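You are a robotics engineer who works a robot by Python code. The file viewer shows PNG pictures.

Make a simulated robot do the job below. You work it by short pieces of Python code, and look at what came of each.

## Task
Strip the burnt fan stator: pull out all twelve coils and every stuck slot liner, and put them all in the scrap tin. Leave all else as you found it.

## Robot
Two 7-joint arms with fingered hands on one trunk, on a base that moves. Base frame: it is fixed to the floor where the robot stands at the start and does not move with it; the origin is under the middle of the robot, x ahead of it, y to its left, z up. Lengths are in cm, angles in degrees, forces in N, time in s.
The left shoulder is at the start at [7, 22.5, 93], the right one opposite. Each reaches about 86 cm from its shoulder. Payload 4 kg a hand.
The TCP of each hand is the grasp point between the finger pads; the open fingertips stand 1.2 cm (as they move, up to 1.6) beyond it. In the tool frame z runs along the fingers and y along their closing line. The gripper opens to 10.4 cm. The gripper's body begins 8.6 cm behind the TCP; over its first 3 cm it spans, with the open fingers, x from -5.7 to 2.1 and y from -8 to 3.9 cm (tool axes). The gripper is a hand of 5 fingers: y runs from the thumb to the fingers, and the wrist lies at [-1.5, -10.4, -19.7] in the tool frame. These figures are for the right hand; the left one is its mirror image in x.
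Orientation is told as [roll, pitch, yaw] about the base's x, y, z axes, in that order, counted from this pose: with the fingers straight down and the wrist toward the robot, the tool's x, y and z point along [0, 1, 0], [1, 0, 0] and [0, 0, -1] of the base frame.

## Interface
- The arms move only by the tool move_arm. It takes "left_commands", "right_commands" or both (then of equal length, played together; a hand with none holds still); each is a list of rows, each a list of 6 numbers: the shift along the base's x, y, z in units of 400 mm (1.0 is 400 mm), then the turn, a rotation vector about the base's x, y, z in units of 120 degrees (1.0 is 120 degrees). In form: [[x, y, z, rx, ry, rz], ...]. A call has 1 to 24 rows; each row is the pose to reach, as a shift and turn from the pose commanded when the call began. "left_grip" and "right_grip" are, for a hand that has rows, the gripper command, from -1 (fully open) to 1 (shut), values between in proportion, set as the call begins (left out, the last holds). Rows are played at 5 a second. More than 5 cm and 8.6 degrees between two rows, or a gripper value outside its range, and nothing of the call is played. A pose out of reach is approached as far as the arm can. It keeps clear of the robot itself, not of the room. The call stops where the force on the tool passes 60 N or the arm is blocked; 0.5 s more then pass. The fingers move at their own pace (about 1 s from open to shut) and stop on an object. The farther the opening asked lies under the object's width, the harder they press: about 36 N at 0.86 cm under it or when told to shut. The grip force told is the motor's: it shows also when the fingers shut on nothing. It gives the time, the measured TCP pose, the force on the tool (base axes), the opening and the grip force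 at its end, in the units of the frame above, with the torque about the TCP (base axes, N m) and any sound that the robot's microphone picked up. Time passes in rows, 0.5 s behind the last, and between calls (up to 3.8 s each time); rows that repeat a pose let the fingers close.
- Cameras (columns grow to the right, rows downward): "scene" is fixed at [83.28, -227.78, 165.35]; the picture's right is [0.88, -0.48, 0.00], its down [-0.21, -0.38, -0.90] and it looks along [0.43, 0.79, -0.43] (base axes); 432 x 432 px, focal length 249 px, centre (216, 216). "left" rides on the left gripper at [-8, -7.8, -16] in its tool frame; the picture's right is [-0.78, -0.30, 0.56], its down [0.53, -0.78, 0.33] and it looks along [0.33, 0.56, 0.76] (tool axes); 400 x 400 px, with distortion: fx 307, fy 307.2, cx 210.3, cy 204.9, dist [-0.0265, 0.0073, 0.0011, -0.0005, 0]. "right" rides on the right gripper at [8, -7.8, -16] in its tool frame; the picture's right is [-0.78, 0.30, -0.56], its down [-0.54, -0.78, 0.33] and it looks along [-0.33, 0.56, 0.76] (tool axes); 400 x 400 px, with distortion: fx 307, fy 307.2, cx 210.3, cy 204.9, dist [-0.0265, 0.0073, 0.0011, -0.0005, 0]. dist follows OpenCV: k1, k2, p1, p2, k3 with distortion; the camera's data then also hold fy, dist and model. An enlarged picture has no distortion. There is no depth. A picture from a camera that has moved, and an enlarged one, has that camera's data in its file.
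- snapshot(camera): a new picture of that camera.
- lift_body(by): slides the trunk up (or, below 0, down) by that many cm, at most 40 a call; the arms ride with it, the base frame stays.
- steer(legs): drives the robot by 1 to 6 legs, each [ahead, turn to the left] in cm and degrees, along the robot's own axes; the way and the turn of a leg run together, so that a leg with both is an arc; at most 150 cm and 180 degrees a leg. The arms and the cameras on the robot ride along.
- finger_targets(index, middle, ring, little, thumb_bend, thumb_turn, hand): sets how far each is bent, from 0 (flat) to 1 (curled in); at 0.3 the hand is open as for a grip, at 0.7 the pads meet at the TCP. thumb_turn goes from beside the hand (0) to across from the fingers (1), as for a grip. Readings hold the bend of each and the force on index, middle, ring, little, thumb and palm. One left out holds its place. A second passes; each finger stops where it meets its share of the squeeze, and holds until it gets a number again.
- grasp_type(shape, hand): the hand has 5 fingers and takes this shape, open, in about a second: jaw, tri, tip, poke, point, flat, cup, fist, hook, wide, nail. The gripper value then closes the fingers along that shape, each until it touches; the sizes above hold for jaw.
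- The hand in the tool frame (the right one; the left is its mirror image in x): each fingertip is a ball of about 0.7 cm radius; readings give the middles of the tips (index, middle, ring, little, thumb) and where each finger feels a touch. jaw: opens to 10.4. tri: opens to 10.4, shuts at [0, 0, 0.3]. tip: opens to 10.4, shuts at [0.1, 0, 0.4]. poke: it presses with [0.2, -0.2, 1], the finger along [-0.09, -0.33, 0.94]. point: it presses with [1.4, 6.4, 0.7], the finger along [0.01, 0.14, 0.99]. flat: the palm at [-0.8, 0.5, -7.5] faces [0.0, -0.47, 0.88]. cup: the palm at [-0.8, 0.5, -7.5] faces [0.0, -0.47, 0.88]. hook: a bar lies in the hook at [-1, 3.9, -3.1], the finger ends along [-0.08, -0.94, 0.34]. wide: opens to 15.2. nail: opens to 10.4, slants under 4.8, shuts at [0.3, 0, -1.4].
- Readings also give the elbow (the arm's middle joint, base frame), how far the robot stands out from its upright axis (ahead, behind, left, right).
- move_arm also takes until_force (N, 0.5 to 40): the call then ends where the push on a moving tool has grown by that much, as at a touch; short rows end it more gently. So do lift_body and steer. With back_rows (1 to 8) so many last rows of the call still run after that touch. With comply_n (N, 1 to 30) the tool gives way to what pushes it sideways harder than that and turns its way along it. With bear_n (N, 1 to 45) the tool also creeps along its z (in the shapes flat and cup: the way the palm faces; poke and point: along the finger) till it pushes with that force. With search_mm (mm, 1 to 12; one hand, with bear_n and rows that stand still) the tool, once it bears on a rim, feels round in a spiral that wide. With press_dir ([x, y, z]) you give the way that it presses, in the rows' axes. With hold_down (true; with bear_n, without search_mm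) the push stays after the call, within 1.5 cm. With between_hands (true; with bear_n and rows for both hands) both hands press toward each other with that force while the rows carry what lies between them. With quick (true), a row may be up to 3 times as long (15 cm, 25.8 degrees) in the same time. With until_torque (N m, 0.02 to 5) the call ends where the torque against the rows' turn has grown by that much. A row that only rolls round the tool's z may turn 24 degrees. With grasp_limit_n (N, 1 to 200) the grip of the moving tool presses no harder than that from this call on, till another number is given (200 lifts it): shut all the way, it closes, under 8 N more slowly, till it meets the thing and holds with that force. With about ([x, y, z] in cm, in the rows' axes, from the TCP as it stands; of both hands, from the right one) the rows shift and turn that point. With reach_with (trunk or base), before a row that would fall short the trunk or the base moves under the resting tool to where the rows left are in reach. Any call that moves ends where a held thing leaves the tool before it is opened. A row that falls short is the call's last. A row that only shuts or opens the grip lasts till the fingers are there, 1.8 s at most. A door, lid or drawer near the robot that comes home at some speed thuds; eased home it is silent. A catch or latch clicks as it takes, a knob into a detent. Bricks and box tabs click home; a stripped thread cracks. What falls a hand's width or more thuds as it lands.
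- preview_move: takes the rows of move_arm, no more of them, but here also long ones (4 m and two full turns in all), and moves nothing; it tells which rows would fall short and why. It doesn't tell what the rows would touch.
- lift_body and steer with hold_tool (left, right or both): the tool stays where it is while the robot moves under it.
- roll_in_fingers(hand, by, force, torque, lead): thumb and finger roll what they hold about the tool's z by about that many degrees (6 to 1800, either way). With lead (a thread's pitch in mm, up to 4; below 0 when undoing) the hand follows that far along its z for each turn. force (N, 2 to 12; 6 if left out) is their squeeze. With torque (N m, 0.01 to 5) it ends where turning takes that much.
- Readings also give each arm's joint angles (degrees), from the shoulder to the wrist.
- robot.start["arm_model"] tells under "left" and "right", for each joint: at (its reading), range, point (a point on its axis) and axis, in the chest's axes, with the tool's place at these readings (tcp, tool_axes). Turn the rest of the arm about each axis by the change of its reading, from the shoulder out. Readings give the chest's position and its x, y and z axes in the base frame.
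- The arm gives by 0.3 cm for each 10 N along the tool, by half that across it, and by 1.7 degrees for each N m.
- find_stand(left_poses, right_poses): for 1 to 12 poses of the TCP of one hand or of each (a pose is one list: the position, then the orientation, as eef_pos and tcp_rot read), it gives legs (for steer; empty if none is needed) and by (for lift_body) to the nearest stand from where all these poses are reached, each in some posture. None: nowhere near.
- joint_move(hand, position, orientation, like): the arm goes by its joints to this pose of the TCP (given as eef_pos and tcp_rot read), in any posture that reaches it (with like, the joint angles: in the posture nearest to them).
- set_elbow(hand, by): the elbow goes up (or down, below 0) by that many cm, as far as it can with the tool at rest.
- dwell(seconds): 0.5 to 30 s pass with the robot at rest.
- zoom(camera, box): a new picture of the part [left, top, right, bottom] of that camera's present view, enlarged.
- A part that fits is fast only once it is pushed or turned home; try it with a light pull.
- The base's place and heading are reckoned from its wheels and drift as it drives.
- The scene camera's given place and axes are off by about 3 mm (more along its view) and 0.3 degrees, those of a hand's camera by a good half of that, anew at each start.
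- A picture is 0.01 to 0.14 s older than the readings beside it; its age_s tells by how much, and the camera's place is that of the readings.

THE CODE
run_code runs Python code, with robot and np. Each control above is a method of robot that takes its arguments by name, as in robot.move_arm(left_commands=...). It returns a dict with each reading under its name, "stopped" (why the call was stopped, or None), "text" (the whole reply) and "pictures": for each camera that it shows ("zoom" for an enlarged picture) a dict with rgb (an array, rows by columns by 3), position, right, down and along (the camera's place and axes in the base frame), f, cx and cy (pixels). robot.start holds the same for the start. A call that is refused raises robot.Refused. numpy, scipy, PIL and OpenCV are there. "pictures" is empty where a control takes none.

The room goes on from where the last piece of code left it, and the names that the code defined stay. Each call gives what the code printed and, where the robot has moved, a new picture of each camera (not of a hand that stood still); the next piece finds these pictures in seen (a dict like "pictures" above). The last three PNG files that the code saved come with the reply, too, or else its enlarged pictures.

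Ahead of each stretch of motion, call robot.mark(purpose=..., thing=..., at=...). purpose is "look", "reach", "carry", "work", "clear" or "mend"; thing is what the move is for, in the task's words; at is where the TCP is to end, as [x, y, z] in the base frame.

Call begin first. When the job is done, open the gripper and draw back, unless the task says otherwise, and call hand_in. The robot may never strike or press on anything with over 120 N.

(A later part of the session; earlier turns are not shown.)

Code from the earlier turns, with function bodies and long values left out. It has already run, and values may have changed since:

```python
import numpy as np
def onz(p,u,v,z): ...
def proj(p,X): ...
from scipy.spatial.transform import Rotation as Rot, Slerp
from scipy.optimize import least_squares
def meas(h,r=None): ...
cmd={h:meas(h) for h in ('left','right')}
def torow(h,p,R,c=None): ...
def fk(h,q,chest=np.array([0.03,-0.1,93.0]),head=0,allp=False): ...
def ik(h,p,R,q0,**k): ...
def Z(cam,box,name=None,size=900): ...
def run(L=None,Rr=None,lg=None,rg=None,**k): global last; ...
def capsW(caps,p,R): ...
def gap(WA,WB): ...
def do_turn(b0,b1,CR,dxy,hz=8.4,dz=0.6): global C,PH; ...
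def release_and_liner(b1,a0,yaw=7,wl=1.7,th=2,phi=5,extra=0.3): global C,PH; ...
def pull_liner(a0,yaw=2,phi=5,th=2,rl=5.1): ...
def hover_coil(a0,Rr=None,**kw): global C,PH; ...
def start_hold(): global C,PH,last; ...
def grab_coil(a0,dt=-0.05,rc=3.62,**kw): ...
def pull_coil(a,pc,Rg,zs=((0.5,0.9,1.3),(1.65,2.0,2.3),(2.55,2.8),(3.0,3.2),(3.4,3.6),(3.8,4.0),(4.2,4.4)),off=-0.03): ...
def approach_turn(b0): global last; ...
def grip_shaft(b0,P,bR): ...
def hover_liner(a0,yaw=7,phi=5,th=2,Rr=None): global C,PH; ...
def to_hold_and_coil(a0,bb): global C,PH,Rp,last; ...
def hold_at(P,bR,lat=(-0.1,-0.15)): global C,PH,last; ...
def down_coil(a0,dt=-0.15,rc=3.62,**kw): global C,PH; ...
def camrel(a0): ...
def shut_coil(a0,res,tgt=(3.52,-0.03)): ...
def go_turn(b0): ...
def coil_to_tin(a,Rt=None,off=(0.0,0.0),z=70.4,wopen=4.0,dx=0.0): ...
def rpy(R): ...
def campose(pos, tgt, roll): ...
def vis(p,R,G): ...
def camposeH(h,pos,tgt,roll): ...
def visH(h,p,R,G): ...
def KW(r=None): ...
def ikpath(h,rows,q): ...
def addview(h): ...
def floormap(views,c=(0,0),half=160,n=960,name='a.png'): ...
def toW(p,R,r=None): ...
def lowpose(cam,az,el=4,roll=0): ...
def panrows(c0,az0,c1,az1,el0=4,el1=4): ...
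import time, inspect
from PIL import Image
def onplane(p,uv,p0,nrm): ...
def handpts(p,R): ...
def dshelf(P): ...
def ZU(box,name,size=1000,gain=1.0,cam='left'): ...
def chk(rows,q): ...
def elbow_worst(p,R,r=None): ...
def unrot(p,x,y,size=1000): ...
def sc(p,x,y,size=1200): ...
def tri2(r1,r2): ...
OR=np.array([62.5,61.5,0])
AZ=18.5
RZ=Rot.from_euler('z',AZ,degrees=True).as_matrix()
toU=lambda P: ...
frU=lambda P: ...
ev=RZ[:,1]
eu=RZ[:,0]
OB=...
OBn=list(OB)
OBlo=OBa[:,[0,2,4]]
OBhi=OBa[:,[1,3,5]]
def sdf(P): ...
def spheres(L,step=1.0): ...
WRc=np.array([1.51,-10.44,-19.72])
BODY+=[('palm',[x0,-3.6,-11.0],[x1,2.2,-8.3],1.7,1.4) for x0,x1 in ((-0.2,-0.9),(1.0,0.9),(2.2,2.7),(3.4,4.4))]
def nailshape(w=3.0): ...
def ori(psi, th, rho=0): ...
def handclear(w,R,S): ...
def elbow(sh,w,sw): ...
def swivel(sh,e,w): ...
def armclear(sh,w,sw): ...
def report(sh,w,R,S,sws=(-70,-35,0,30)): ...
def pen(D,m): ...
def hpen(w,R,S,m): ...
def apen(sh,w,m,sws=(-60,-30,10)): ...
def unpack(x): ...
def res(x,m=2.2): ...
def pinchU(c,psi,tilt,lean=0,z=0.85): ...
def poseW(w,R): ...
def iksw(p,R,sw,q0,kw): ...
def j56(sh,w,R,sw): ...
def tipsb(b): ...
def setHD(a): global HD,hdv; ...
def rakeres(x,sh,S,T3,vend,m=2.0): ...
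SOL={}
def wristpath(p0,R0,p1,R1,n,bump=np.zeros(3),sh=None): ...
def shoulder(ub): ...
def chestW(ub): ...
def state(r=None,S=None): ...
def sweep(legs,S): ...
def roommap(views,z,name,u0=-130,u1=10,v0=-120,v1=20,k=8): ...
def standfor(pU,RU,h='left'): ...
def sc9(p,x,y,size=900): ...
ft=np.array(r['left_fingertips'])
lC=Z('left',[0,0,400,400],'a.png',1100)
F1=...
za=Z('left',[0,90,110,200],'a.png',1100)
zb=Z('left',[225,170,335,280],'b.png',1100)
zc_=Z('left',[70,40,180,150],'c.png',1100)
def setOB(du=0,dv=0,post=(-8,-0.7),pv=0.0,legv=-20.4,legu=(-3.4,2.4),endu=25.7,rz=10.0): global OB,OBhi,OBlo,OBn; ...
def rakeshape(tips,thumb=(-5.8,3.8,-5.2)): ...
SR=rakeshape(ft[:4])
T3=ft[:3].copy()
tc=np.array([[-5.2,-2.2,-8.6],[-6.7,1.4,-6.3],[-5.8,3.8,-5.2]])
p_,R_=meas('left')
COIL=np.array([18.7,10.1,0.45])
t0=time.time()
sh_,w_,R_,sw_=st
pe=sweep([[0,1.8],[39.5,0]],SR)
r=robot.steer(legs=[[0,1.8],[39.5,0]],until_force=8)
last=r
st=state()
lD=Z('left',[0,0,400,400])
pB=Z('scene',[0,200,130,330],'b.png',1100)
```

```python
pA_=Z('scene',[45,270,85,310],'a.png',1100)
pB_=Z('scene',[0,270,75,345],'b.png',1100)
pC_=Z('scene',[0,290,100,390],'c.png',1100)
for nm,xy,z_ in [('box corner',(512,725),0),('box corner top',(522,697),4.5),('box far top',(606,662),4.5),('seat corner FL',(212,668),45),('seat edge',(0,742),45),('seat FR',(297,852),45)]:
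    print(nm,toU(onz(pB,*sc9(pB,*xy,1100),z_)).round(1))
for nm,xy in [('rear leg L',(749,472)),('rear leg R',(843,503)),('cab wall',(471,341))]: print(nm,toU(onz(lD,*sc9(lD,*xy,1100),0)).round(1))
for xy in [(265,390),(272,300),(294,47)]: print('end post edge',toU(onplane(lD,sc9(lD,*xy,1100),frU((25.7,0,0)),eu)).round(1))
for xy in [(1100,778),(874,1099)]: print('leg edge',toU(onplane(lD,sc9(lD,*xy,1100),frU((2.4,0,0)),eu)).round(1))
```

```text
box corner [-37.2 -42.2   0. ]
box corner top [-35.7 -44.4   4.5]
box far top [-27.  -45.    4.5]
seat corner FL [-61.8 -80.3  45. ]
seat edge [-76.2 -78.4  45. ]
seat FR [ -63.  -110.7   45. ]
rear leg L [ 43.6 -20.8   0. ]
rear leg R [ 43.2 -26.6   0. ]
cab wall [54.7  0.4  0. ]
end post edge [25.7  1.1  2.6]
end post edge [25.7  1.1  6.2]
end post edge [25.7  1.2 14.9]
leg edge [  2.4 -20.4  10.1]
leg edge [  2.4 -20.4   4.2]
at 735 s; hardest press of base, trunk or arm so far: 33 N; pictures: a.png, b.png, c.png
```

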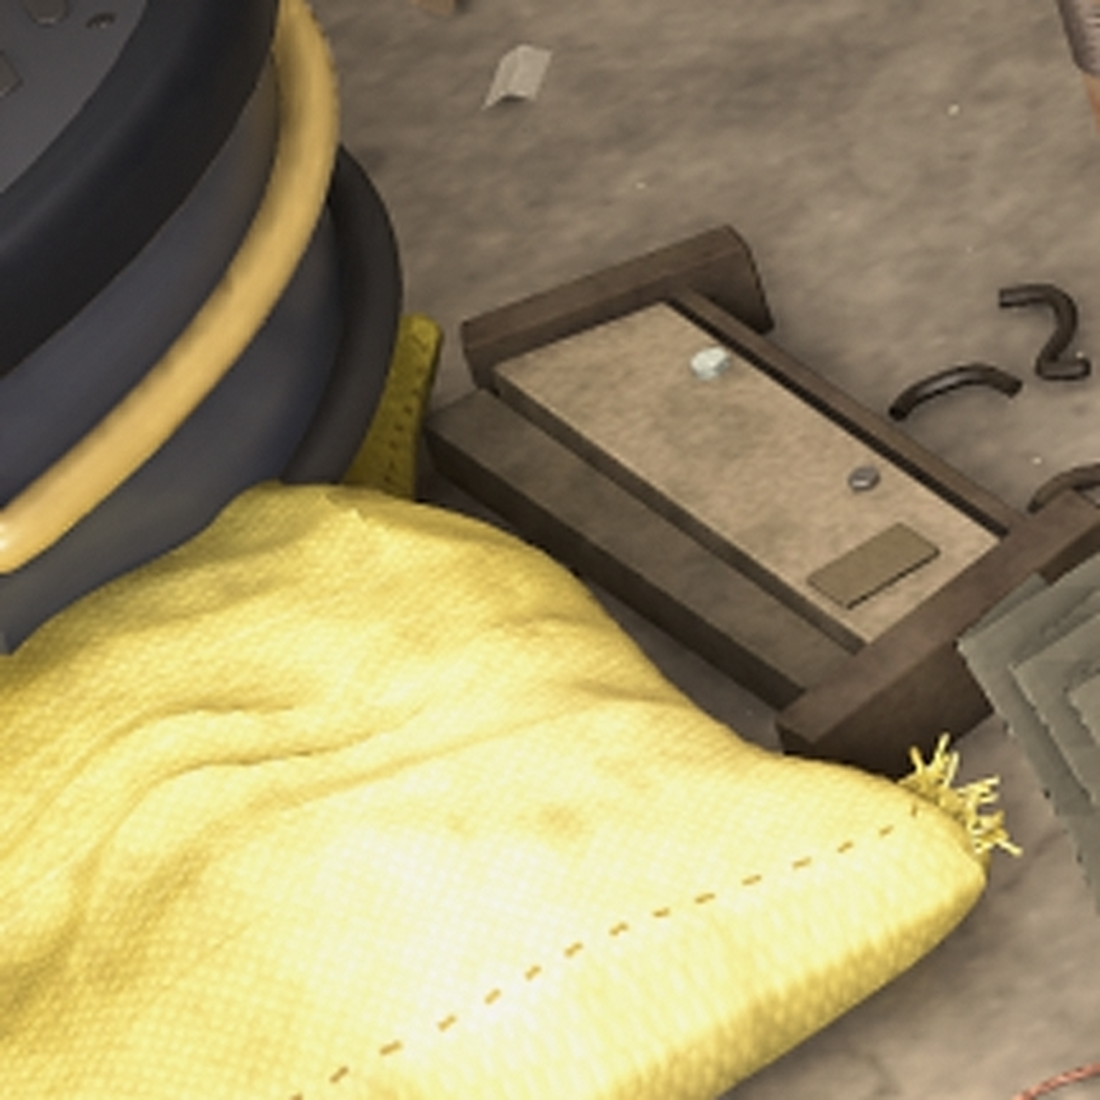

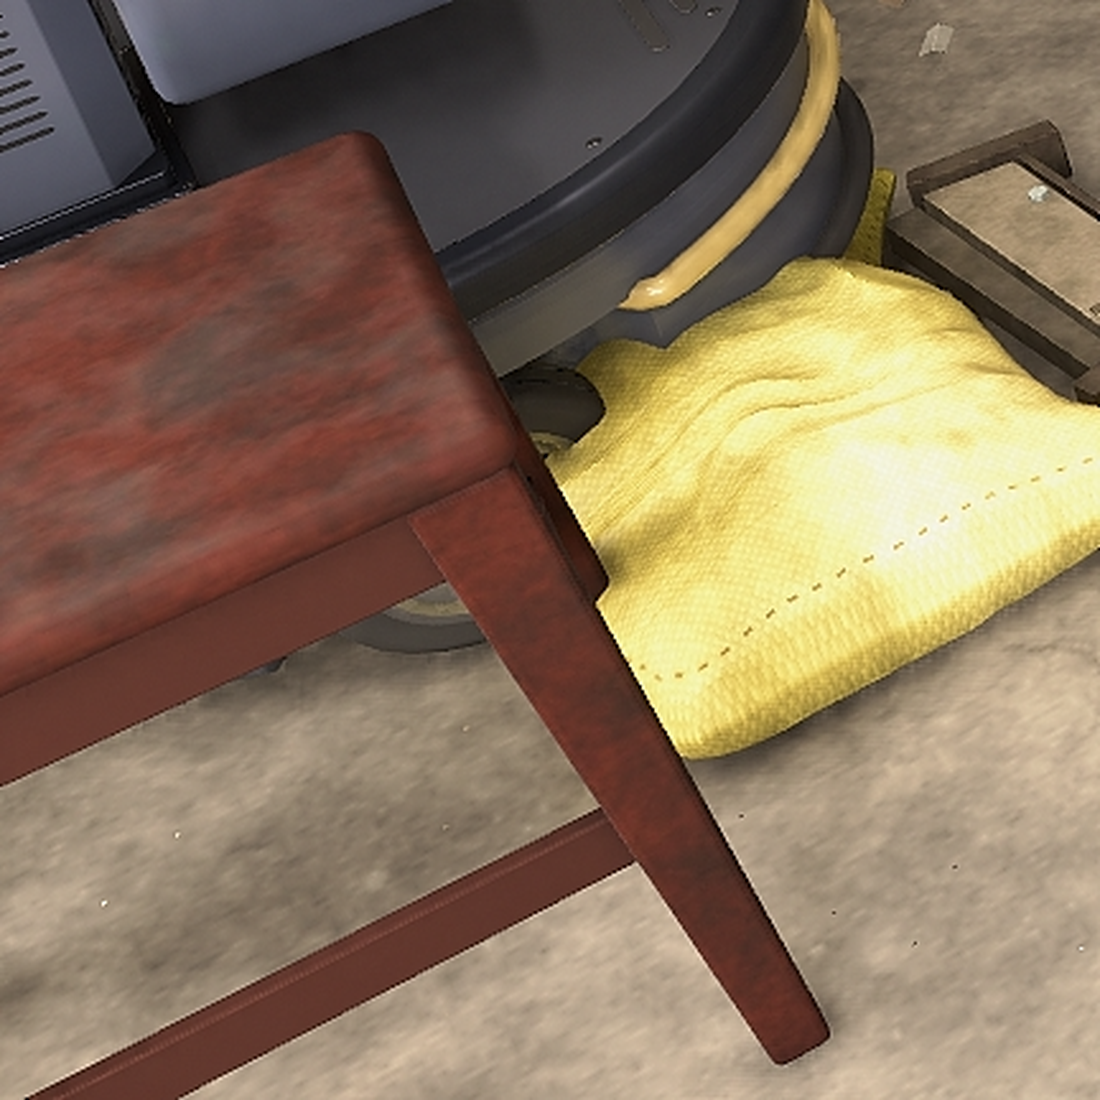

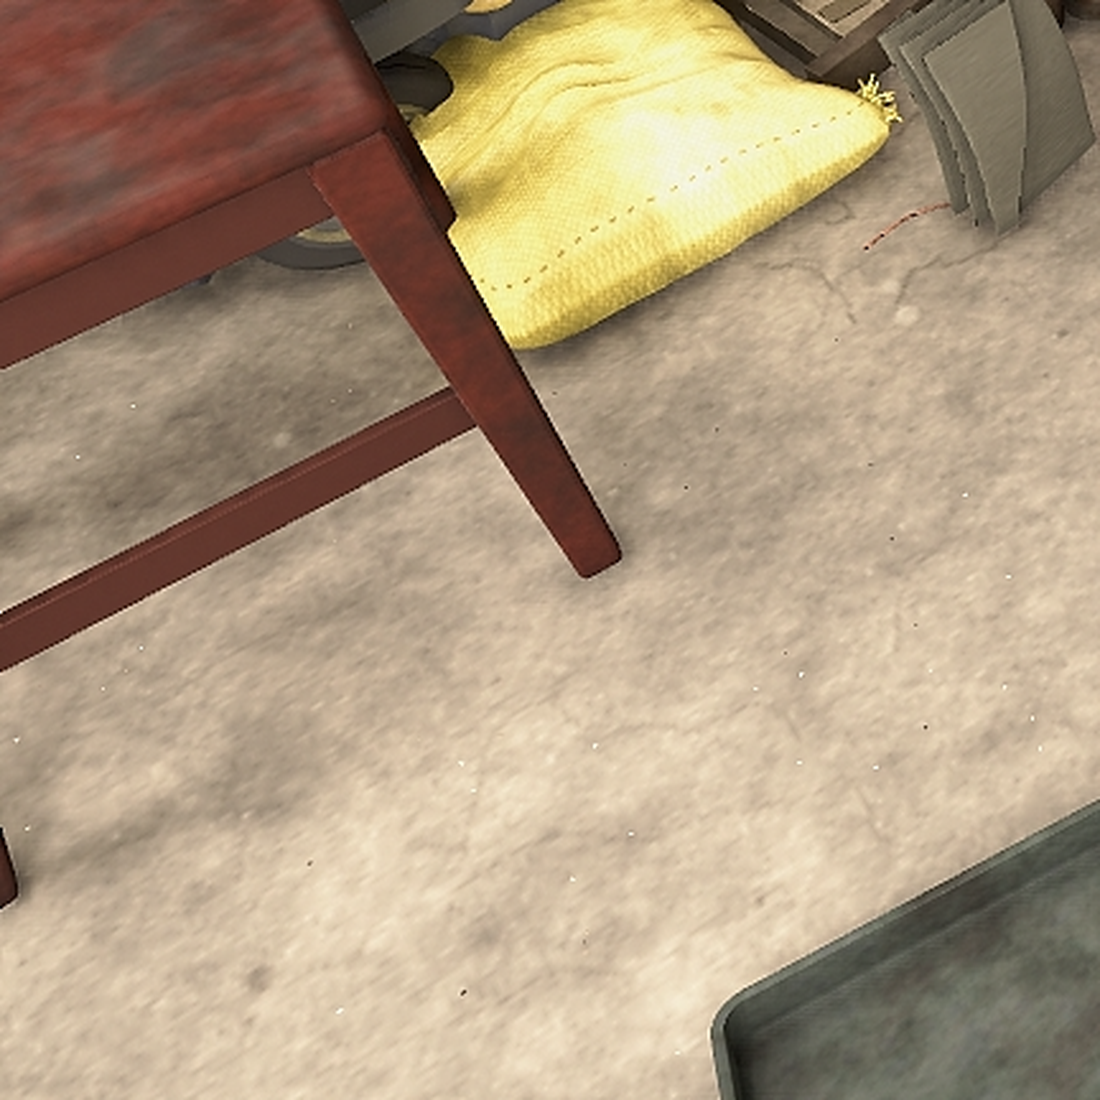

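```python
KB=np.array([-36.3,-45.0])
def onsph(sh,u,v,d=62.6): return np.array([u,v,sh[2]-np.sqrt(d*d-(u-sh[0])**2-(v-sh[1])**2)])
from scipy.interpolate import PchipInterpolator
def spath(sh,K,d=62.6,vmax=3.0,wmax=7.0,start=None):
    # K: rows (u,v,psi,th,rho); the wrist stays on a sphere round the shoulder
    K=np.array(K,float);s=np.r_[0,np.cumsum(np.linalg.norm(np.diff(K,axis=0)*[1,1,.4,.4,.4],axis=1))];f=PchipInterpolator(s,K);T=np.linspace(0,s[-1],200);Y=f(T)
    W=np.array([onsph(sh,y[0],y[1],d) for y in Y]);Rs_=[ori(*y[2:]) for y in Y]
    if start is not None: W+=(start-W[0])*np.clip(1-T/s[-1]*3,0,1)[:,None]
    Pt=np.array([w-R@WRc for w,R in zip(W,Rs_)])
    c=np.r_[0,np.cumsum([max(np.linalg.norm(Pt[i+1]-Pt[i])/vmax,np.degrees(Rot.from_matrix(Rs_[i+1]@Rs_[i].T).magnitude())/wmax) for i in range(199)])]
    n=int(np.ceil(c[-1]+1.3));v=np.ones(n);v[0]=.5;v[-1]=.4;v[-2]=.8;u=np.cumsum(v)/v.sum()*c[-1]
    idx=[int(np.argmin(abs(c-x))) for x in u];return [(W[i],Rs_[i]) for i in idx]
def evalpath(sh,WR_,q,kw,S,base,step=2,sws=(-60,-20,20)):
    for i,(w,R) in enumerate(WR_):
        q,e=ik('left',*poseW(w,R),q,**kw)
        if i%step==0 or i==len(WR_)-1:
            P=(S[0]-WRc)@R.T+w;pts=toU(fk('left',q,allp=True,**kw)[2])
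            print(w.round(1),q.round(),round(e,1),'sw',round(swivel(pts[1],pts[3],pts[5])),report(sh,w,R,S,sws),'base',(np.hypot(*(P[:,:2]-base[:2]).T)-S[1]-25.5).min().round(1))
    return q
DZ=20;sh0,w0,R0_,sw0=st;shA=sh0+[0,0,DZ];kwA=KW();kwA['chest']=kwA['chest']+[0,0,DZ]
bA=toU(last['robot x, y, heading'][:2]+[0]);hA=last['robot x, y, heading'][2]-AZ
def rob2U(b,h,p): return b[:2]+Rot.from_euler('z',h,degrees=True).apply([p[0],p[1],0])[:2]
print('ori now',np.degrees(Rot.from_matrix(R0_@ori(-3.2,40,54).T).magnitude()))
OUT=spath(shA,[(w0[0],w0[1],-3.2,40,54),(-22,-10,-1,42,54),(-32,-13,-6,46,54),(-31,-22,-28,50,54),tuple(rob2U(bA,hA,(34,10)))+(-50+hA,52,54)],start=w0+[0,0,DZ])
qL=np.array(last['left_joint angles'],float);print(len(OUT));qo=evalpath(shA,OUT,qL,kwA,SR,bA)
bB=np.array([-60.2,-31,0]);hB=-40;kwB=dict(chest=frU(bB)+[0,0,50.5+DZ],head=AZ+hB);shB=np.r_[rob2U(bB,hB,(7,22.5)),50.5+DZ];print(shB,np.linalg.norm(bB[:2]-KB))
IN=spath(shB,[tuple(rob2U(bB,hB,(34,10)))+(-50+hB,52,54),(-26,-29,-68,52,54),(-29,-16,-38,50,54),(-30,-11.5,-8,47,56),(-15,-10.5,0,43,62),(2,-10.5,0,40,58)])
print(len(IN));qi=evalpath(shB,IN,qo,kwB,SR,bB)
```

```text
ori now 0.33010063507116816
21
[-11.3  -8.5  26.8] [ 37.  24. -63.  35.  65.  27.  50.] 0.0 sw -17 hand 4.7 cam-leg | d 62.3 | -60: 5.4 mid -20: 1.6 mid 20: 0.9 mid base 30.3
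[-15.9  -9.   22.5] [ 31.  23. -62.  34.  65.  34.  48.] 0.0 sw -17 hand 4.5 thumb-leg | d 62.4 | -60: 5.8 mid -20: 2.1 mid 20: 1.3 mid base 26.2
[-20.8  -9.8  18.7] [ 26.  21. -62.  33.  65.  40.  47.] 0.0 sw -16 hand 3.9 thumb-leg | d 62.5 | -60: 6.4 mid -20: 2.7 mid 20: 1.9 mid base 21.7
[-26.1 -10.7  15.3] [ 20.  20. -62.  32.  64.  48.  47.] 0.0 sw -14 hand 4.6 thumb-leg | d 62.6 | -60: 7.1 mid -20: 3.4 mid 20: 2.5 mid base 16.9
[-31.  -12.1  12.9] [ 16.  19. -64.  32.  62.  55.  47.] 0.0 sw -13 hand 3.5 tip-leg | d 62.6 | -60: 7.8 mid -20: 4.1 mid 20: 3.2 mid base 12.3
[-31.9 -15.   12.4] [ 16.  17. -67.  32.  58.  57.  47.] 0.0 sw -17 hand 2.7 tip-leg | d 62.6 | -60: 8.6 mid -20: 5.3 mid 20: 4.9 mid base 9.3
[-31.6 -18.2  12.5] [ 17.  14. -71.  32.  54.  57.  47.] 0.0 sw -20 hand 3.5 tip-leg | d 62.6 | -60: 9.5 mid -20: 6.6 mid 20: 6.9 mid base 7.1
[-31.1 -21.4  12.8] [ 19.  11. -75.  32.  50.  57.  49.] 0.0 sw -23 hand 6.3 fing-leg | d 62.6 | -60: 10.4 mid -20: 8.1 mid 20: 8.9 mid base 5.3
[-30.4 -24.6  13.5] [ 21.   9. -80.  32.  46.  56.  51.] 0.0 sw -25 hand 9.7 wrist-floor | d 62.6 | -60: 11.2 top -20: 9.7 mid 20: 10.8 top base 4.0
[-29.1 -28.   14.6] [ 24.   6. -86.  32.  42.  55.  54.] 0.0 sw -25 hand 10.8 wrist-floor | d 62.6 | -60: 11.6 top -20: 11.1 top 20: 11.6 top base 3.5
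[-28.2 -30.   15.5] [ 26.   4. -89.  32.  39.  54.  57.] 0.0 sw -23 hand 11.7 wrist-floor | d 62.6 | -60: 11.8 top -20: 11.5 top 20: 12.0 top base 3.5
[-40.37496768 -18.2635133   70.5       ] 27.69855591903665
32
[-27.5 -44.   14.9] [ 25.   5. -89.  32.  39.  55.  57.] 0.0 sw -22 hand 11.1 wrist-floor | d 62.6 | -60: 14.0 top -20: 14.2 top 20: 14.2 top base 3.2
[-26.6 -38.7  13. ] [ 21.   9. -86.  32.  42.  59.  55.] 0.0 sw -19 hand 9.2 wrist-floor | d 62.6 | -60: 13.7 top -20: 13.8 top 20: 14.2 top base 2.2
[-26.1 -34.   11.6] [ 18.  13. -83.  32.  45.  63.  53.] 0.0 sw -15 hand 7.8 wrist-floor | d 62.6 | -60: 13.3 top -20: 13.4 top 20: 13.9 top base 1.8
[-26.  -29.3  10.6] [ 14.  16. -79.  32.  48.  67.  51.] 0.0 sw -8 hand 6.8 wrist-floor | d 62.6 | -60: 12.7 top -20: 12.6 top 20: 13.4 top base 1.8
[-26.5 -24.6   9.8] [  9.  19. -75.  32.  52.  70.  50.] 0.0 sw 0 hand 6.0 wrist-floor | d 62.6 | -60: 11.6 mid -20: 10.3 mid 20: 12.2 mid base 1.9
[-27.7 -20.4   9.2] [  5.  21. -70.  32.  57.  73.  49.] 0.0 sw 11 hand 5.4 wrist-floor | d 62.6 | -60: 10.7 mid -20: 8.2 mid 20: 9.0 mid base 2.1
[-28.8 -16.9   9. ] [  1.  22. -66.  32.  62.  76.  48.] 0.0 sw 23 hand 5.2 wrist-floor | d 62.6 | -60: 10.5 mid -20: 7.1 mid 20: 6.5 mid base 2.7
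[-29.3 -14.6   9. ] [ -2.  23. -60.  32.  68.  76.  47.] 0.0 sw 30 hand 3.8 tip-leg | d 62.6 | -60: 10.6 mid -20: 6.6 mid 20: 5.1 mid base 4.0
[-29.8 -12.7   9.1] [ -5.  23. -54.  32.  75.  77.  47.] 0.0 sw 34 hand 1.6 tip-leg | d 62.6 | -60: 10.4 rail -20: 6.4 mid 20: 4.2 mid base 5.8
[-29.6 -11.3   9.2] [ -7.  23. -49.  32.  82.  75.  48.] 0.0 sw 34 hand 2.8 tip-leg | d 62.6 | -60: 8.9 rail -20: 6.2 mid 20: 3.6 mid base 7.1
[-24.7 -10.8  10.4] [ -4.  26. -47.  32.  85.  70.  52.] 0.0 sw 25 hand 4.3 thumb-leg | d 62.6 | -60: 8.4 rail -20: 5.2 mid 20: 3.2 mid base 11.5
[-19.  -10.6  12.2] [ -0.  30. -45.  32.  87.  63.  54.] 0.0 sw 18 hand 4.0 thumb-leg | d 62.6 | -60: 8.2 rail -20: 4.6 mid 20: 3.1 mid base 16.7
[-13.6 -10.5  14.4] [  4.  33. -45.  32.  88.  57.  54.] 0.0 sw 13 hand 4.1 thumb-leg | d 62.6 | -60: 8.1 rail -20: 4.3 mid 20: 3.1 mid base 21.6
[ -8.3 -10.5  17.3] [  8.  37. -45.  32.  88.  50.  54.] 0.0 sw 10 hand 2.7 cam-leg | d 62.6 | -60: 6.9 post -20: 4.1 mid 20: 3.1 mid base 26.5
[ -3.4 -10.5  20.6] [ 12.  40. -44.  32.  89.  44.  53.] 0.0 sw 7 hand 2.4 cam-leg | d 62.6 | -60: 6.3 leg -20: 4.0 mid 20: 3.2 mid base 31.1
[  1.2 -10.5  24.3] [ 17.  43. -44.  32.  89.  37.  50.] 0.0 sw 4 hand 3.0 cam-leg | d 62.6 | -60: 5.8 leg -20: 3.9 mid 20: 3.2 mid base 35.4
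[  2.  -10.5  25.1] [ 18.  44. -44.  32.  89.  36.  50.] 0.0 sw 3 hand 3.5 cam-leg | d 62.6 | -60: 5.7 leg -20: 3.8 mid 20: 3.2 mid base 36.2
at 735 s; hardest press of base, trunk or arm so far: 33 N; pictures: none, as the robot has not moved
```

```python
STOW=(37.5,10,-58)
KOUT=[(w0[0],w0[1],-3.2,40,54),(-22,-10.3,-1,42,54),(-31,-12.5,-8,46,54),(-28,-20,-40,50,54),tuple(rob2U(bA,hA,STOW[:2]))+(STOW[2]+hA,52,54)]
OUT=spath(shA,KOUT,start=w0+[0,0,DZ]);print(len(OUT));qo=evalpath(shA,OUT,qL,kwA,SR,bA,step=3);print(min(handclear(w,R,SR).min() for w,R in OUT))
robot.mark(purpose='mend',thing='dropped coil under the shelf: draw the hand out to re-park the base',at=[float(v) for v in poseW(*OUT[-1])[0]])
r=robot.lift_body(by=DZ);last=r
for h in ('left','right'):cmd[h]=meas(h)
st=state();print(r['chest position'])
rows=[poseW(w,R) for w,R in OUT]
pv=robot.preview_move(left_commands=[torow('left',*w) for w in rows])['text'];print(pv)
```

```text
21
[-11.3  -8.6  26.7] [ 37.  23. -63.  35.  65.  27.  50.] 0.0 sw -17 hand 4.6 thumb-leg | d 62.3 | -60: 5.4 mid -20: 1.7 mid 20: 1.0 mid base 30.3
[-18.3  -9.6  20.5] [ 28.  22. -61.  34.  65.  37.  47.] 0.0 sw -17 hand 4.0 thumb-leg | d 62.4 | -60: 6.2 mid -20: 2.4 mid 20: 1.7 mid base 23.8
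[-25.9 -11.   15.4] [ 20.  20. -63.  33.  64.  48.  47.] 0.0 sw -15 hand 4.2 thumb-leg | d 62.6 | -60: 7.1 mid -20: 3.5 mid 20: 2.6 mid base 16.9
[-30.9 -13.2  12.8] [ 17.  18. -68.  32.  58.  56.  49.] 0.0 sw -12 hand 1.8 tip-leg | d 62.6 | -60: 8.1 mid -20: 4.6 mid 20: 3.9 mid base 11.0
[-29.4 -16.7  13.3] [ 20.  16. -77.  32.  49.  57.  54.] 0.0 sw -11 hand 3.4 tip-leg | d 62.6 | -60: 9.0 mid -20: 6.0 mid 20: 5.9 mid base 8.7
[-27.6 -21.   14.3] [ 25.  12. -85.  32.  41.  57.  60.] 0.0 sw -11 hand 8.8 fing-leg | d 62.6 | -60: 10.4 mid -20: 7.9 mid 20: 8.6 mid base 7.0
[-25.6 -27.3  16.2] [ 29.   7. -92.  32.  36.  55.  64.] 0.0 sw -14 hand 12.4 wrist-floor | d 62.6 | -60: 11.6 top -20: 10.9 top 20: 11.5 top base 6.1
[-24.7 -30.1  17.3] [ 31.   4. -94.  32.  34.  54.  65.] 0.0 sw -16 hand 13.5 wrist-floor | d 62.6 | -60: 11.9 top -20: 11.5 top 20: 11.9 top base 6.2
1.7918450112274031
stopped None | q [38.9, 23.4, -64.0, 34.1, 63.6, 26.6, 52.1] | F [-0.5, -0.5, 0.2] []
base [-62.4 -39.3   0. ] -1.2 sh [-55.  -16.8  70.6] elbow [-34.4  -6.   47.1] wrist [-10.5  -8.4  27.9] swivel -15 hand 4.3 cam-leg | d 62.3 | -15: 1.2 mid
tips [[15.0, -12.8, 25.6], [15.0, -11.9, 24.2], [14.6, -10.7, 23.1], [13.2, -8.6, 22.7], [10.2, -14.0, 31.6]]
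[15.73, 4.52, 70.62]
every row is in reach
left fingertips at the last pose, as now bent (base frame): [[66.2, 6.2, 20.5], [67.0, 6.8, 19.1], [67.6, 7.8, 17.9], [67.8, 10.3, 17.1], [60.9, 9.0, 25.3]]
at 738 s; hardest press of base, trunk or arm so far: 33 N; pictures: scene, right, left
```

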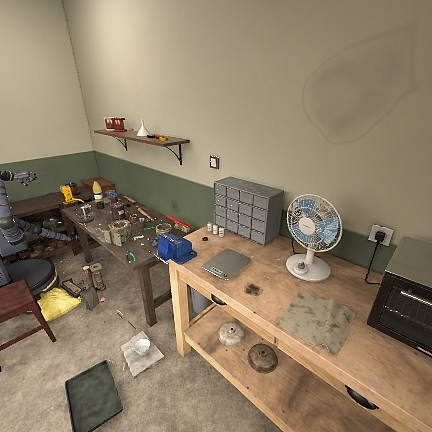

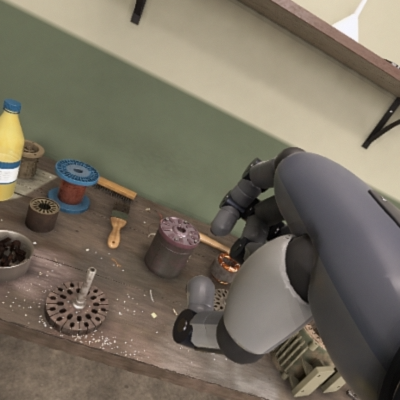

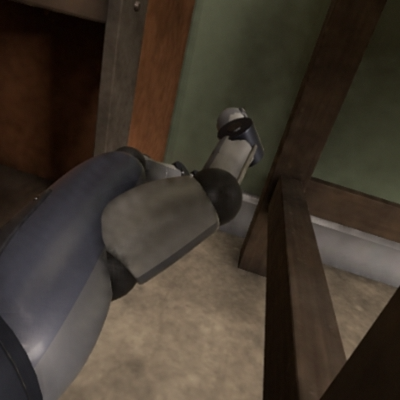

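```python
KOUT=[(st[1][0],st[1][1],-3.2,40,54),(-22,-10.5,0,42,54),(-32.5,-12.5,-7,46,54),(-29,-20,-40,50,54),tuple(rob2U(bA,hA,STOW[:2]))+(STOW[2]+hA,52,54)]
OUT=spath(st[0],KOUT,start=st[1]);print(len(OUT),min(handclear(w,R,SR).min() for w,R in OUT))
rows=[poseW(w,R) for w,R in OUT]
r=run(L=rows);st=state();print(r['chest position'])
bA=toU(last['robot x, y, heading'][:2]+[0]);hA=last['robot x, y, heading'][2]-AZ
sh_,w_,R_,sw_=st
def sweep2(legs,S):
    b=toU(last['robot x, y, heading'][:2]+[0]);hd=last['robot x, y, heading'][2]-AZ;b0=b.copy();h0=hd
    for L,a in legs:
        out=[]
        for i in range(12):
            hd+=a/24;b=b+L/12*np.array([np.cos(np.radians(hd)),np.sin(np.radians(hd)),0]);hd+=a/24
            Rz=Rot.from_euler('z',hd-h0,degrees=True).as_matrix();T=lambda v:Rz@(v-b0)+b;P=(S[0]-WRc)@(Rz@R_).T+T(w_)
            out.append((handclear(T(w_),Rz@R_,S)[:,:-1].min(),armclear(T(sh_),T(w_),sw_).min(),np.hypot(*(P[:,:2]-[-20,-76.5]).T).min()-4,np.hypot(*(P[:,:2]-[-60,-73]).T).min()-3,np.linalg.norm(b[:2]-KB)-27,-b[1]+1.2-27))
        print([L,a],'hand,arm,pipe,stool,bars,shelf',np.min(out,0).round(1),'end',b.round(1),round(hd,1))
    return frU(T(w_)-Rz@R_@WRc)
LEGS=[[-7,-33],[-10.5,0],[0,34.5],[17.4,0],[0,-40]];pe=sweep2(LEGS,SR)
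```

```text
22 3.237469855633565
stopped None | q [30.9, 4.1, -93.4, 33.1, 34.3, 53.3, 65.0] | F [-0.2, 0.1, 0.0] []
base [-62.4 -39.3   0. ] -1.2 sh [-55.  -16.9  70.6] elbow [-38.1 -16.6  42.4] wrist [-24.6 -30.3  17.6] swivel -16 hand 13.8 wrist-floor | d 62.5 | -16: 11.5 top
tips [[-13.9, -53.6, 20.7], [-13.0, -53.4, 19.3], [-12.1, -52.6, 18.1], [-11.1, -50.3, 17.4], [-18.1, -49.2, 25.7]]
[15.74, 4.51, 70.58]
[-7, -33] hand,arm,pipe,stool,bars,shelf [18.4 12.1  4.8 19.4  0.3 11.4] end [-69.  -37.2   0. ] -34.2
[-10.5, 0] hand,arm,pipe,stool,bars,shelf [34.1 12.7  8.2 12.6  7.4  5.5] end [-77.6 -31.3   0. ] -34.2
[0, 34.5] hand,arm,pipe,stool,bars,shelf [18.8  3.2 16.8 14.8 16.5  5.5] end [-77.6 -31.3   0. ] 0.3
[17.4, 0] hand,arm,pipe,stool,bars,shelf [ 9.8  3.1 28.2 40.   0.6  5.4] end [-60.2 -31.2   0. ] 0.3
[0, -40] hand,arm,pipe,stool,bars,shelf [12.1  3.8  4.2 25.8  0.6  5.4] end [-60.2 -31.2   0. ] -39.7
at 742 s; hardest press of base, trunk or arm so far: 33 N; pictures: scene, left
```

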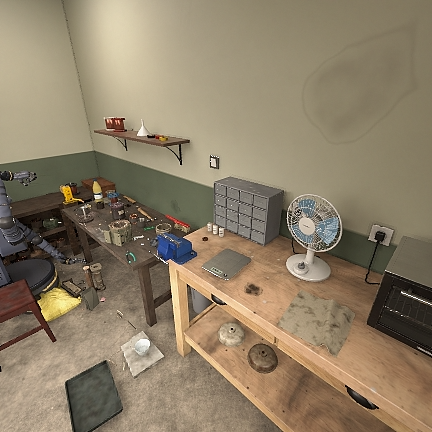

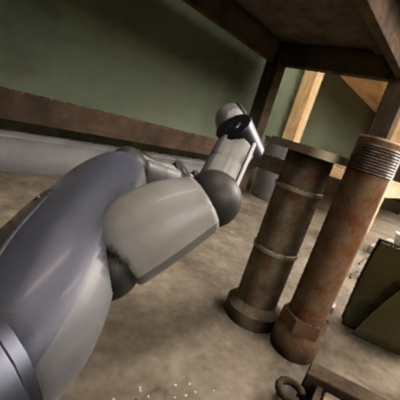

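```python
robot.mark(purpose='mend',thing='dropped coil under the shelf: re-park the base clear of the scrap bars',at=[float(v) for v in pe])
r=robot.steer(legs=LEGS[:3]);last=r
for h in ('left','right'):cmd[h]=meas(h)
st=state();sh_,w_,R_,sw_=st
if not r['stopped']:
    b=toU(last['robot x, y, heading'][:2]+[0]);hd=last['robot x, y, heading'][2]-AZ
    # aim at a point on the line v=-31.1, 27.7 cm from the bars' corner
    tv=float(np.clip(-31.1,b[1]-1.5,b[1]+0.5));tu=KB[0]-np.sqrt(27.7**2-(tv-KB[1])**2);dv_=np.array([tu,tv])-b[:2];a=np.degrees(np.arctan2(dv_[1],dv_[0]))
    L2=[[float(np.linalg.norm(dv_)),float(2*(a-hd))],[0,float(-40-(hd+2*(a-hd)))]];print(L2);pe=sweep2(L2,SR)
    if abs(hd+2*(a-hd))<6 or hd+2*(a-hd)<0:
        r=robot.steer(legs=L2);last=r
        for h in ('left','right'):cmd[h]=meas(h)
        st=state()
pB=Z('scene',[0,200,130,330],'b.png',1100)
```

```text
stopped None | q [30.7, 4.1, -93.3, 33.0, 34.2, 53.4, 65.0] | F [-0.1, -1.0, 0.7] []
base [-77.9 -30.9   0. ] 1.8 sh [-71.6  -8.6  70.6] elbow [-54.7  -7.9  41.8] wrist [-40.6 -20.5  17.5] swivel -18 hand 13.7 wrist-floor | d 62.6 | -18: 3.0 top
tips [[-28.8, -43.4, 20.5], [-27.9, -43.1, 19.2], [-27.1, -42.2, 18.0], [-26.2, -39.9, 17.3], [-33.1, -39.1, 25.6]]
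[[17.68808491446057, -4.596951775828757], [0, -37.20304822417124]]
[17.68808491446057, -4.596951775828757] hand,arm,pipe,stool,bars,shelf [12.3  3.1 26.1 40.4  0.7  5. ] end [-60.3 -31.1   0. ] -2.8
[0, -37.20304822417124] hand,arm,pipe,stool,bars,shelf [13.9  4.8  4.1 25.1  0.7  5.3] end [-60.3 -31.1   0. ] -40.0
stopped None | q [30.7, 4.4, -93.2, 33.5, 34.2, 53.2, 64.8] | F [-0.1, -0.4, 0.0] []
base [-59.9 -31.3   0. ] -40.5 sh [-39.8 -18.9  70.7] elbow [-26.8 -29.5  42.2] wrist [-25.  -48.4  17.6] swivel -16 hand 13.8 wrist-floor | d 62.5 | -16: 14.9 top
tips [[-31.6, -73.3, 20.6], [-30.8, -73.7, 19.2], [-29.6, -73.6, 18.1], [-27.5, -72.5, 17.1], [-32.3, -67.4, 25.4]]
at 751 s; hardest press of base, trunk or arm so far: 33 N; pictures: scene, right, left, b.png
```

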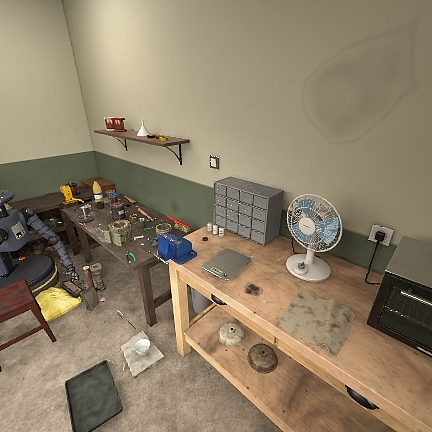

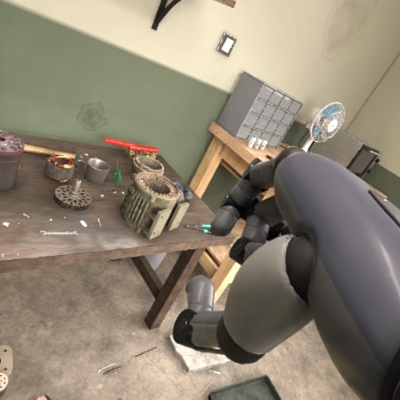

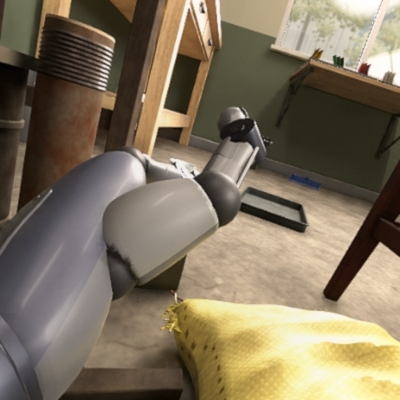

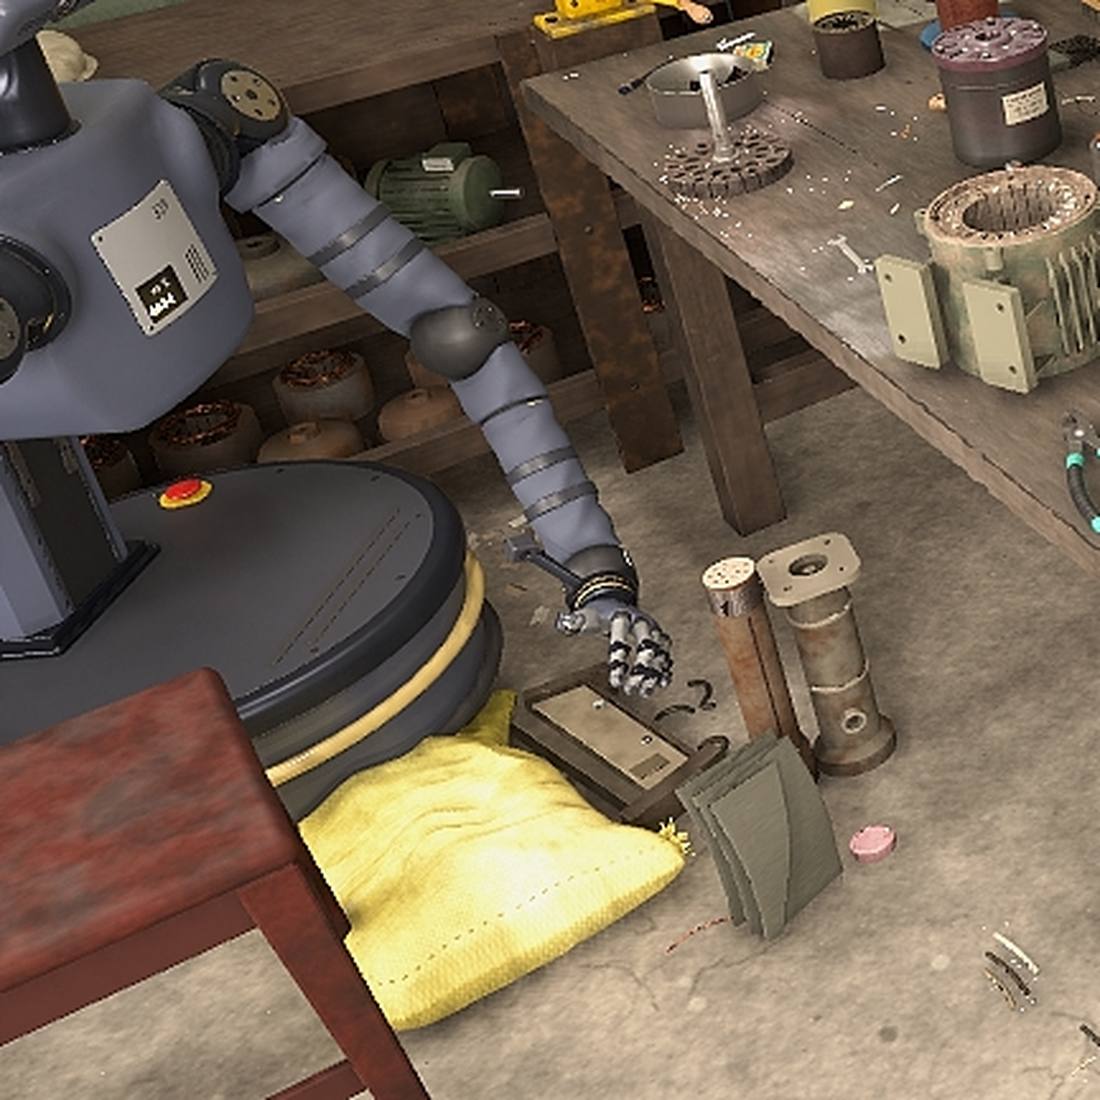

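```python
shB,w0,R0_,_=st;bB=toU(last['robot x, y, heading'][:2]+[0]);kwB=KW();hB=last['robot x, y, heading'][2]-AZ
print(np.degrees(Rot.from_matrix(R0_@ori(STOW[2]+hB,52,54).T).magnitude()))
IN1=spath(shB,[(w0[0],w0[1],STOW[2]+hB,52,54),(-22,-30,-86,52,54),(-25,-15,-60,50,54),(-31.3,-10.8,-22,48,56),(-29.5,-10,-3,47,58)],start=w0,vmax=3.4,wmax=7.5)
qL=np.array(last['left_joint angles'],float);print(len(IN1));qi=evalpath(shB,IN1,qL,kwB,SR,bB,sws=(-40,0,40));mc=min(handclear(w,R,SR).min() for w,R in IN1);print(mc)
rows=[poseW(w,R) for w,R in IN1]
if len(rows)<=24: pv=robot.preview_move(left_commands=[torow('left',*w) for w in rows])['text'];print(pv)
```

```text
0.25601726678334047
20
[-24.5 -46.8  16.9] [ 30.   5. -93.  33.  34.  55.  65.] 0.0 sw -15 hand 13.1 wrist-floor | d 62.5 | -40: 14.9 top 0: 14.9 top 40: 14.6 ttop base 5.9
[-23.1 -40.9  14.6] [ 26.  10. -92.  33.  35.  60.  64.] 0.0 sw -9 hand 10.8 wrist-floor | d 62.5 | -40: 14.4 top 0: 14.7 top 40: 14.6 ttop base 4.8
[-22.2 -34.3  12.7] [ 22.  15. -90.  32.  37.  65.  62.] 0.0 sw -1 hand 8.9 wrist-floor | d 62.6 | -40: 13.8 top 0: 14.2 top 40: 14.7 top base 4.3
[-22.1 -27.8  11.3] [ 17.  20. -87.  32.  40.  70.  59.] 0.0 sw 10 hand 7.5 wrist-floor | d 62.6 | -40: 12.5 mid 0: 12.9 top 40: 13.9 top base 4.3
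[-23.  -21.2  10.4] [ 11.  24. -83.  32.  44.  74.  57.] 0.0 sw 25 hand 6.6 wrist-floor | d 62.6 | -40: 9.9 mid 0: 8.9 mid 40: 11.1 mid base 4.5
[-24.6 -15.9  10. ] [  6.  26. -78.  32.  51.  77.  55.] 0.0 sw 39 hand 6.2 wrist-floor | d 62.6 | -40: 8.6 mid 0: 6.2 mid 40: 7.0 mid base 5.0
[-27.4 -13.    9.6] [ -0.  26. -70.  32.  60.  78.  52.] 0.0 sw 47 hand 5.8 wrist-floor | d 62.6 | -40: 8.6 mid 0: 5.3 mid 40: 4.9 mid base 4.5
[-30.3 -11.6   9.2] [ -5.  25. -63.  32.  68.  80.  50.] 0.0 sw 54 hand 5.3 tip-leg | d 62.6 | -40: 9.2 rail 0: 5.3 mid 40: 3.9 mid base 3.9
[-31.2 -10.6   9.2] [ -8.  24. -56.  32.  77.  80.  50.] 0.0 sw 53 hand 3.2 tip-leg | d 62.6 | -40: 8.2 rail 0: 5.3 mid 40: 3.4 mid base 5.3
[-30.  -10.1   9.5] [ -9.  24. -50.  32.  84.  78.  51.] 0.0 sw 46 hand 4.3 tip-leg | d 62.6 | -40: 7.7 rail 0: 4.9 mid 40: 3.2 mid base 7.3
[-29.5 -10.    9.6] [ -9.  24. -49.  32.  86.  77.  51.] 0.0 sw 43 hand 5.6 tip-leg | d 62.6 | -40: 7.6 rail 0: 4.7 mid 40: 3.1 mid base 7.8
2.7667445056296005
every row is in reach
left fingertips at the last pose, as now bent (base frame): [[63.2, 46.8, 10.6], [63.1, 47.6, 9.1], [62.6, 48.6, 7.9], [60.6, 50.0, 7.0], [58.4, 44.4, 16.0]]
at 751 s; hardest press of base, trunk or arm so far: 33 N; pictures: scene
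```

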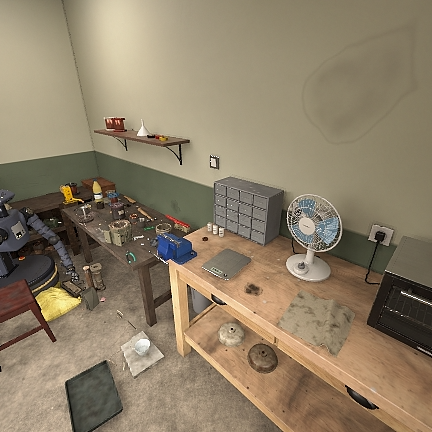

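```python
p_,R_=meas('left');Tw=np.array(last['left_fingertips'])@R_.T+p_
pp_=proj(pB,Tw-RZ@np.array([1.0,-0.65,0]))*1100/432;print(pp_.round())
if np.abs(pp_[1]-[637,688]).max()<22:
    robot.mark(purpose='mend',thing='dropped coil under the shelf: hand to the mouth of the lane',at=[float(v) for v in rows[-1][0]])
    r=run(L=rows);st=state();print(r['chest position'])
    lE=Z('left',[0,0,400,400]);Image.fromarray((255*(lE['rgb']/255.)**0.6).astype(np.uint8)).resize((1100,1100),Image.LANCZOS).save('a.png')
    for k_,P in dict(postBL=(-8,1.25,0),postL=(-8,0.05,0),postR=(-0.7,-0.1,0),legFL=(-3.4,-20.4,0),legFR=(-3.3,-26.2,0),endL=(25.7,-0.2,0)).items(): print(k_,(proj(lE,frU(P))[0]*2.75+1.4).round())
```

```text
[[608. 684.]
 [620. 692.]
 [636. 695.]
 [655. 687.]
 [568. 624.]]
stopped None | q [-8.8, 24.9, -48.9, 33.0, 86.3, 77.4, 50.6] | F [0.5, 0.3, 0.2] []
base [-59.9 -31.3   0. ] -40.6 sh [-39.7 -18.9  70.7] elbow [-34.3  -7.3  40.2] wrist [-29.4  -9.9   9.5] swivel 43 hand 5.6 tip-leg | d 62.7 | 43: 3.3 mid
tips [[-3.9, -14.1, 10.5], [-3.7, -13.4, 9.1], [-4.0, -12.2, 7.9], [-5.4, -10.3, 6.9], [-9.3, -14.9, 16.0]]
[15.9, 12.73, 70.7]
postBL [-128.  693.]
postL [-88. 710.]
postR [101. 615.]
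legFL [624. 882.]
legFR [793. 948.]
endL [378. 470.]
at 755 s; hardest press of base, trunk or arm so far: 33 N; pictures: scene, left, a.png
```

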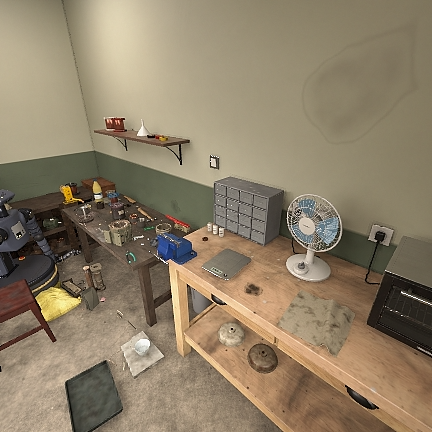

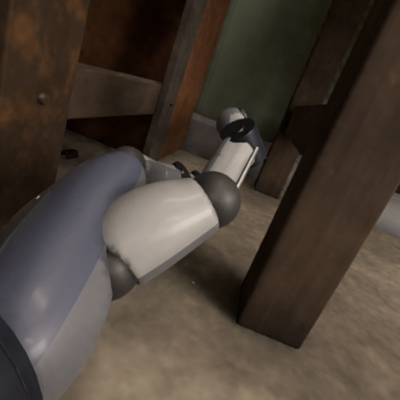

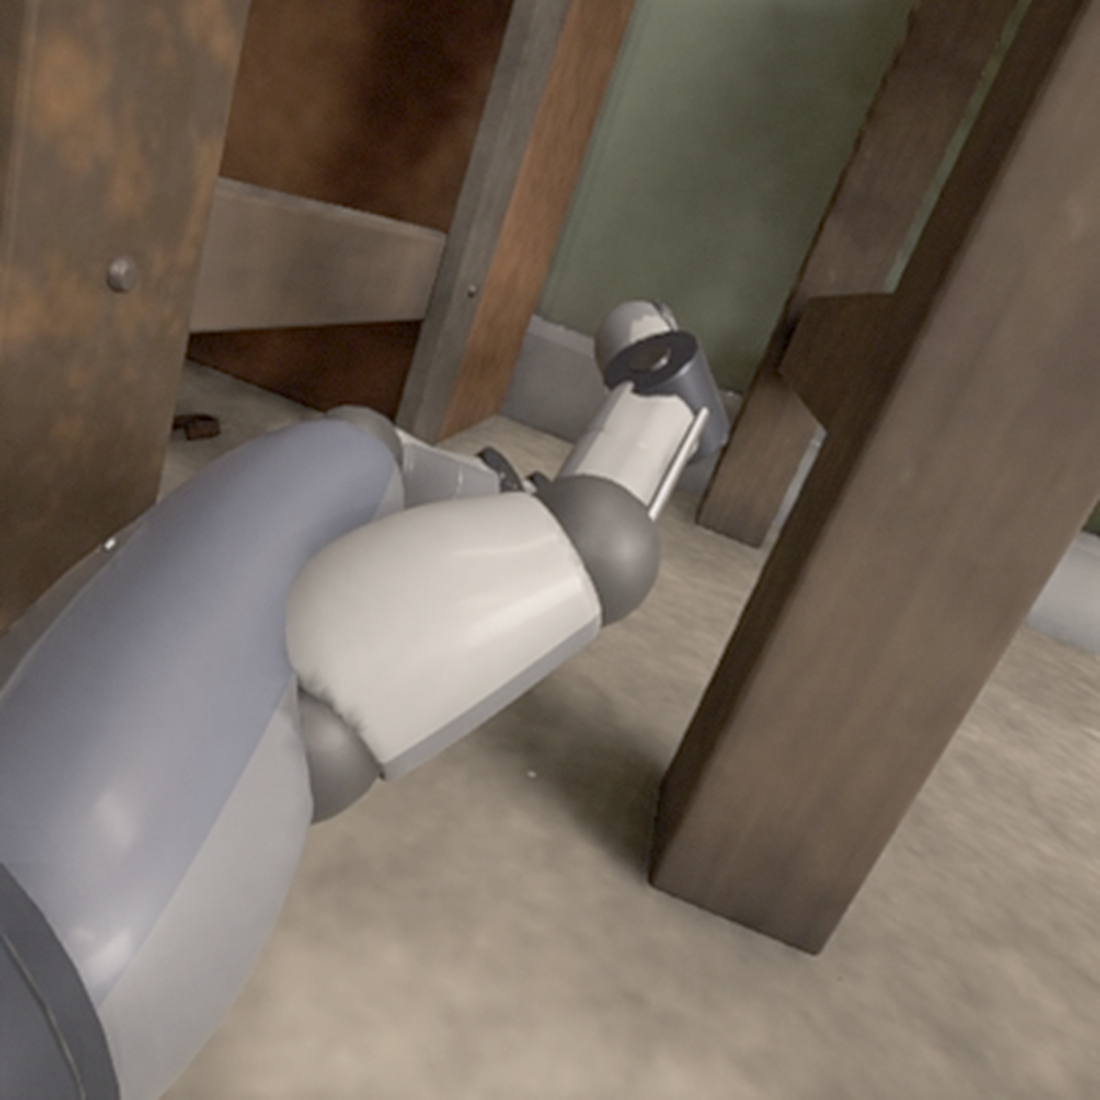

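```python
def refit(pic,pts,edges,size=1100,apply=True):
    global OR,AZ,RZ
    def f(x):
        Rz=Rot.from_euler('z',AZ+x[2],degrees=True).as_matrix();O=OR+RZ@[x[0],x[1],0]+[0,0,x[3]];r=[]
        for P,xy in pts: r+=list(proj(pic,Rz@np.array(P,float)+O)[0]-sc9(pic,*xy,size))
        for (A,B),xy in edges:
            a,b=proj(pic,np.array([A,B],float)@Rz.T+O);n=np.array([b[1]-a[1],a[0]-b[0]]);n/=np.linalg.norm(n);r.append((np.array(sc9(pic,*xy,size))-a)@n)
        return np.r_[r,x[3]*4]
    s=least_squares(f,np.zeros(4));print('shift u,v,deg,z',s.x.round(2),'res',s.fun.round(1))
    if apply:
        OR=OR+RZ@[s.x[0],s.x[1],0];AZ+=s.x[2];RZ=Rot.from_euler('z',AZ,degrees=True).as_matrix()
ED={'postR':((-0.7,-0.1,0),(-0.7,-0.1,20)),'endBL':((25.7,1.1,0),(25.7,1.1,20)),'legBL':((2.4,-20.4,0),(2.4,-20.4,20)),'legFL':((-3.4,-20.4,0),(-3.4,-20.4,20)),'legFR':((-3.3,-26.2,0),(-3.3,-26.2,20)),'raillow':((2,1.2,10.1),(24,1.2,10.1))}
refit(lE,[((-3.4,-20.4,0),(650,884)),((-3.3,-26.2,0),(820,955)),((43.6,-20.8,0),(697,523)),((43.2,-26.6,0),(759,548))],[(ED['postR'],(157,500)),(ED['postR'],(247,0)),(ED['endBL'],(397,425)),(ED['endBL'],(511,0)),(ED['legBL'],(662,785)),(ED['legBL'],(893,292)),(ED['raillow'],(190,332)),(ED['raillow'],(421,320))])
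ev=RZ[:,1];eu=RZ[:,0];st=state()
zc2=Z('left',[50,135,90,175]);Image.fromarray((255*(zc2['rgb']/255.)**0.55).astype(np.uint8)).resize((900,900),Image.LANCZOS).save('a.png')
```

```text
shift u,v,deg,z [ 0.51 -0.88 -0.83  0.05] res [-0.3  0.6 -1.1 -0.5 -0.6 -0.  -0.1  0.6 -0.7  0.9 -1.4  1.3 -0.3  1.5
 -0.5 -0.9  0.2]
stopped None | q [-8.8, 24.9, -48.9, 33.0, 86.3, 77.4, 50.6] | F [0.5, 0.3, 0.2] []
base [-59.9 -31.3   0. ] -39.8 sh [-40.  -18.6  70.7] elbow [-34.7  -6.9  40.2] wrist [-29.8  -9.5   9.5] swivel 43 hand 5.7 wrist-floor | d 62.7 | 43: 2.9 mid
tips [[-4.2, -13.3, 10.5], [-4.1, -12.5, 9.1], [-4.4, -11.4, 7.9], [-5.8, -9.5, 6.9], [-9.6, -14.2, 16.0]]
at 755 s; hardest press of base, trunk or arm so far: 33 N; pictures: a.png
```

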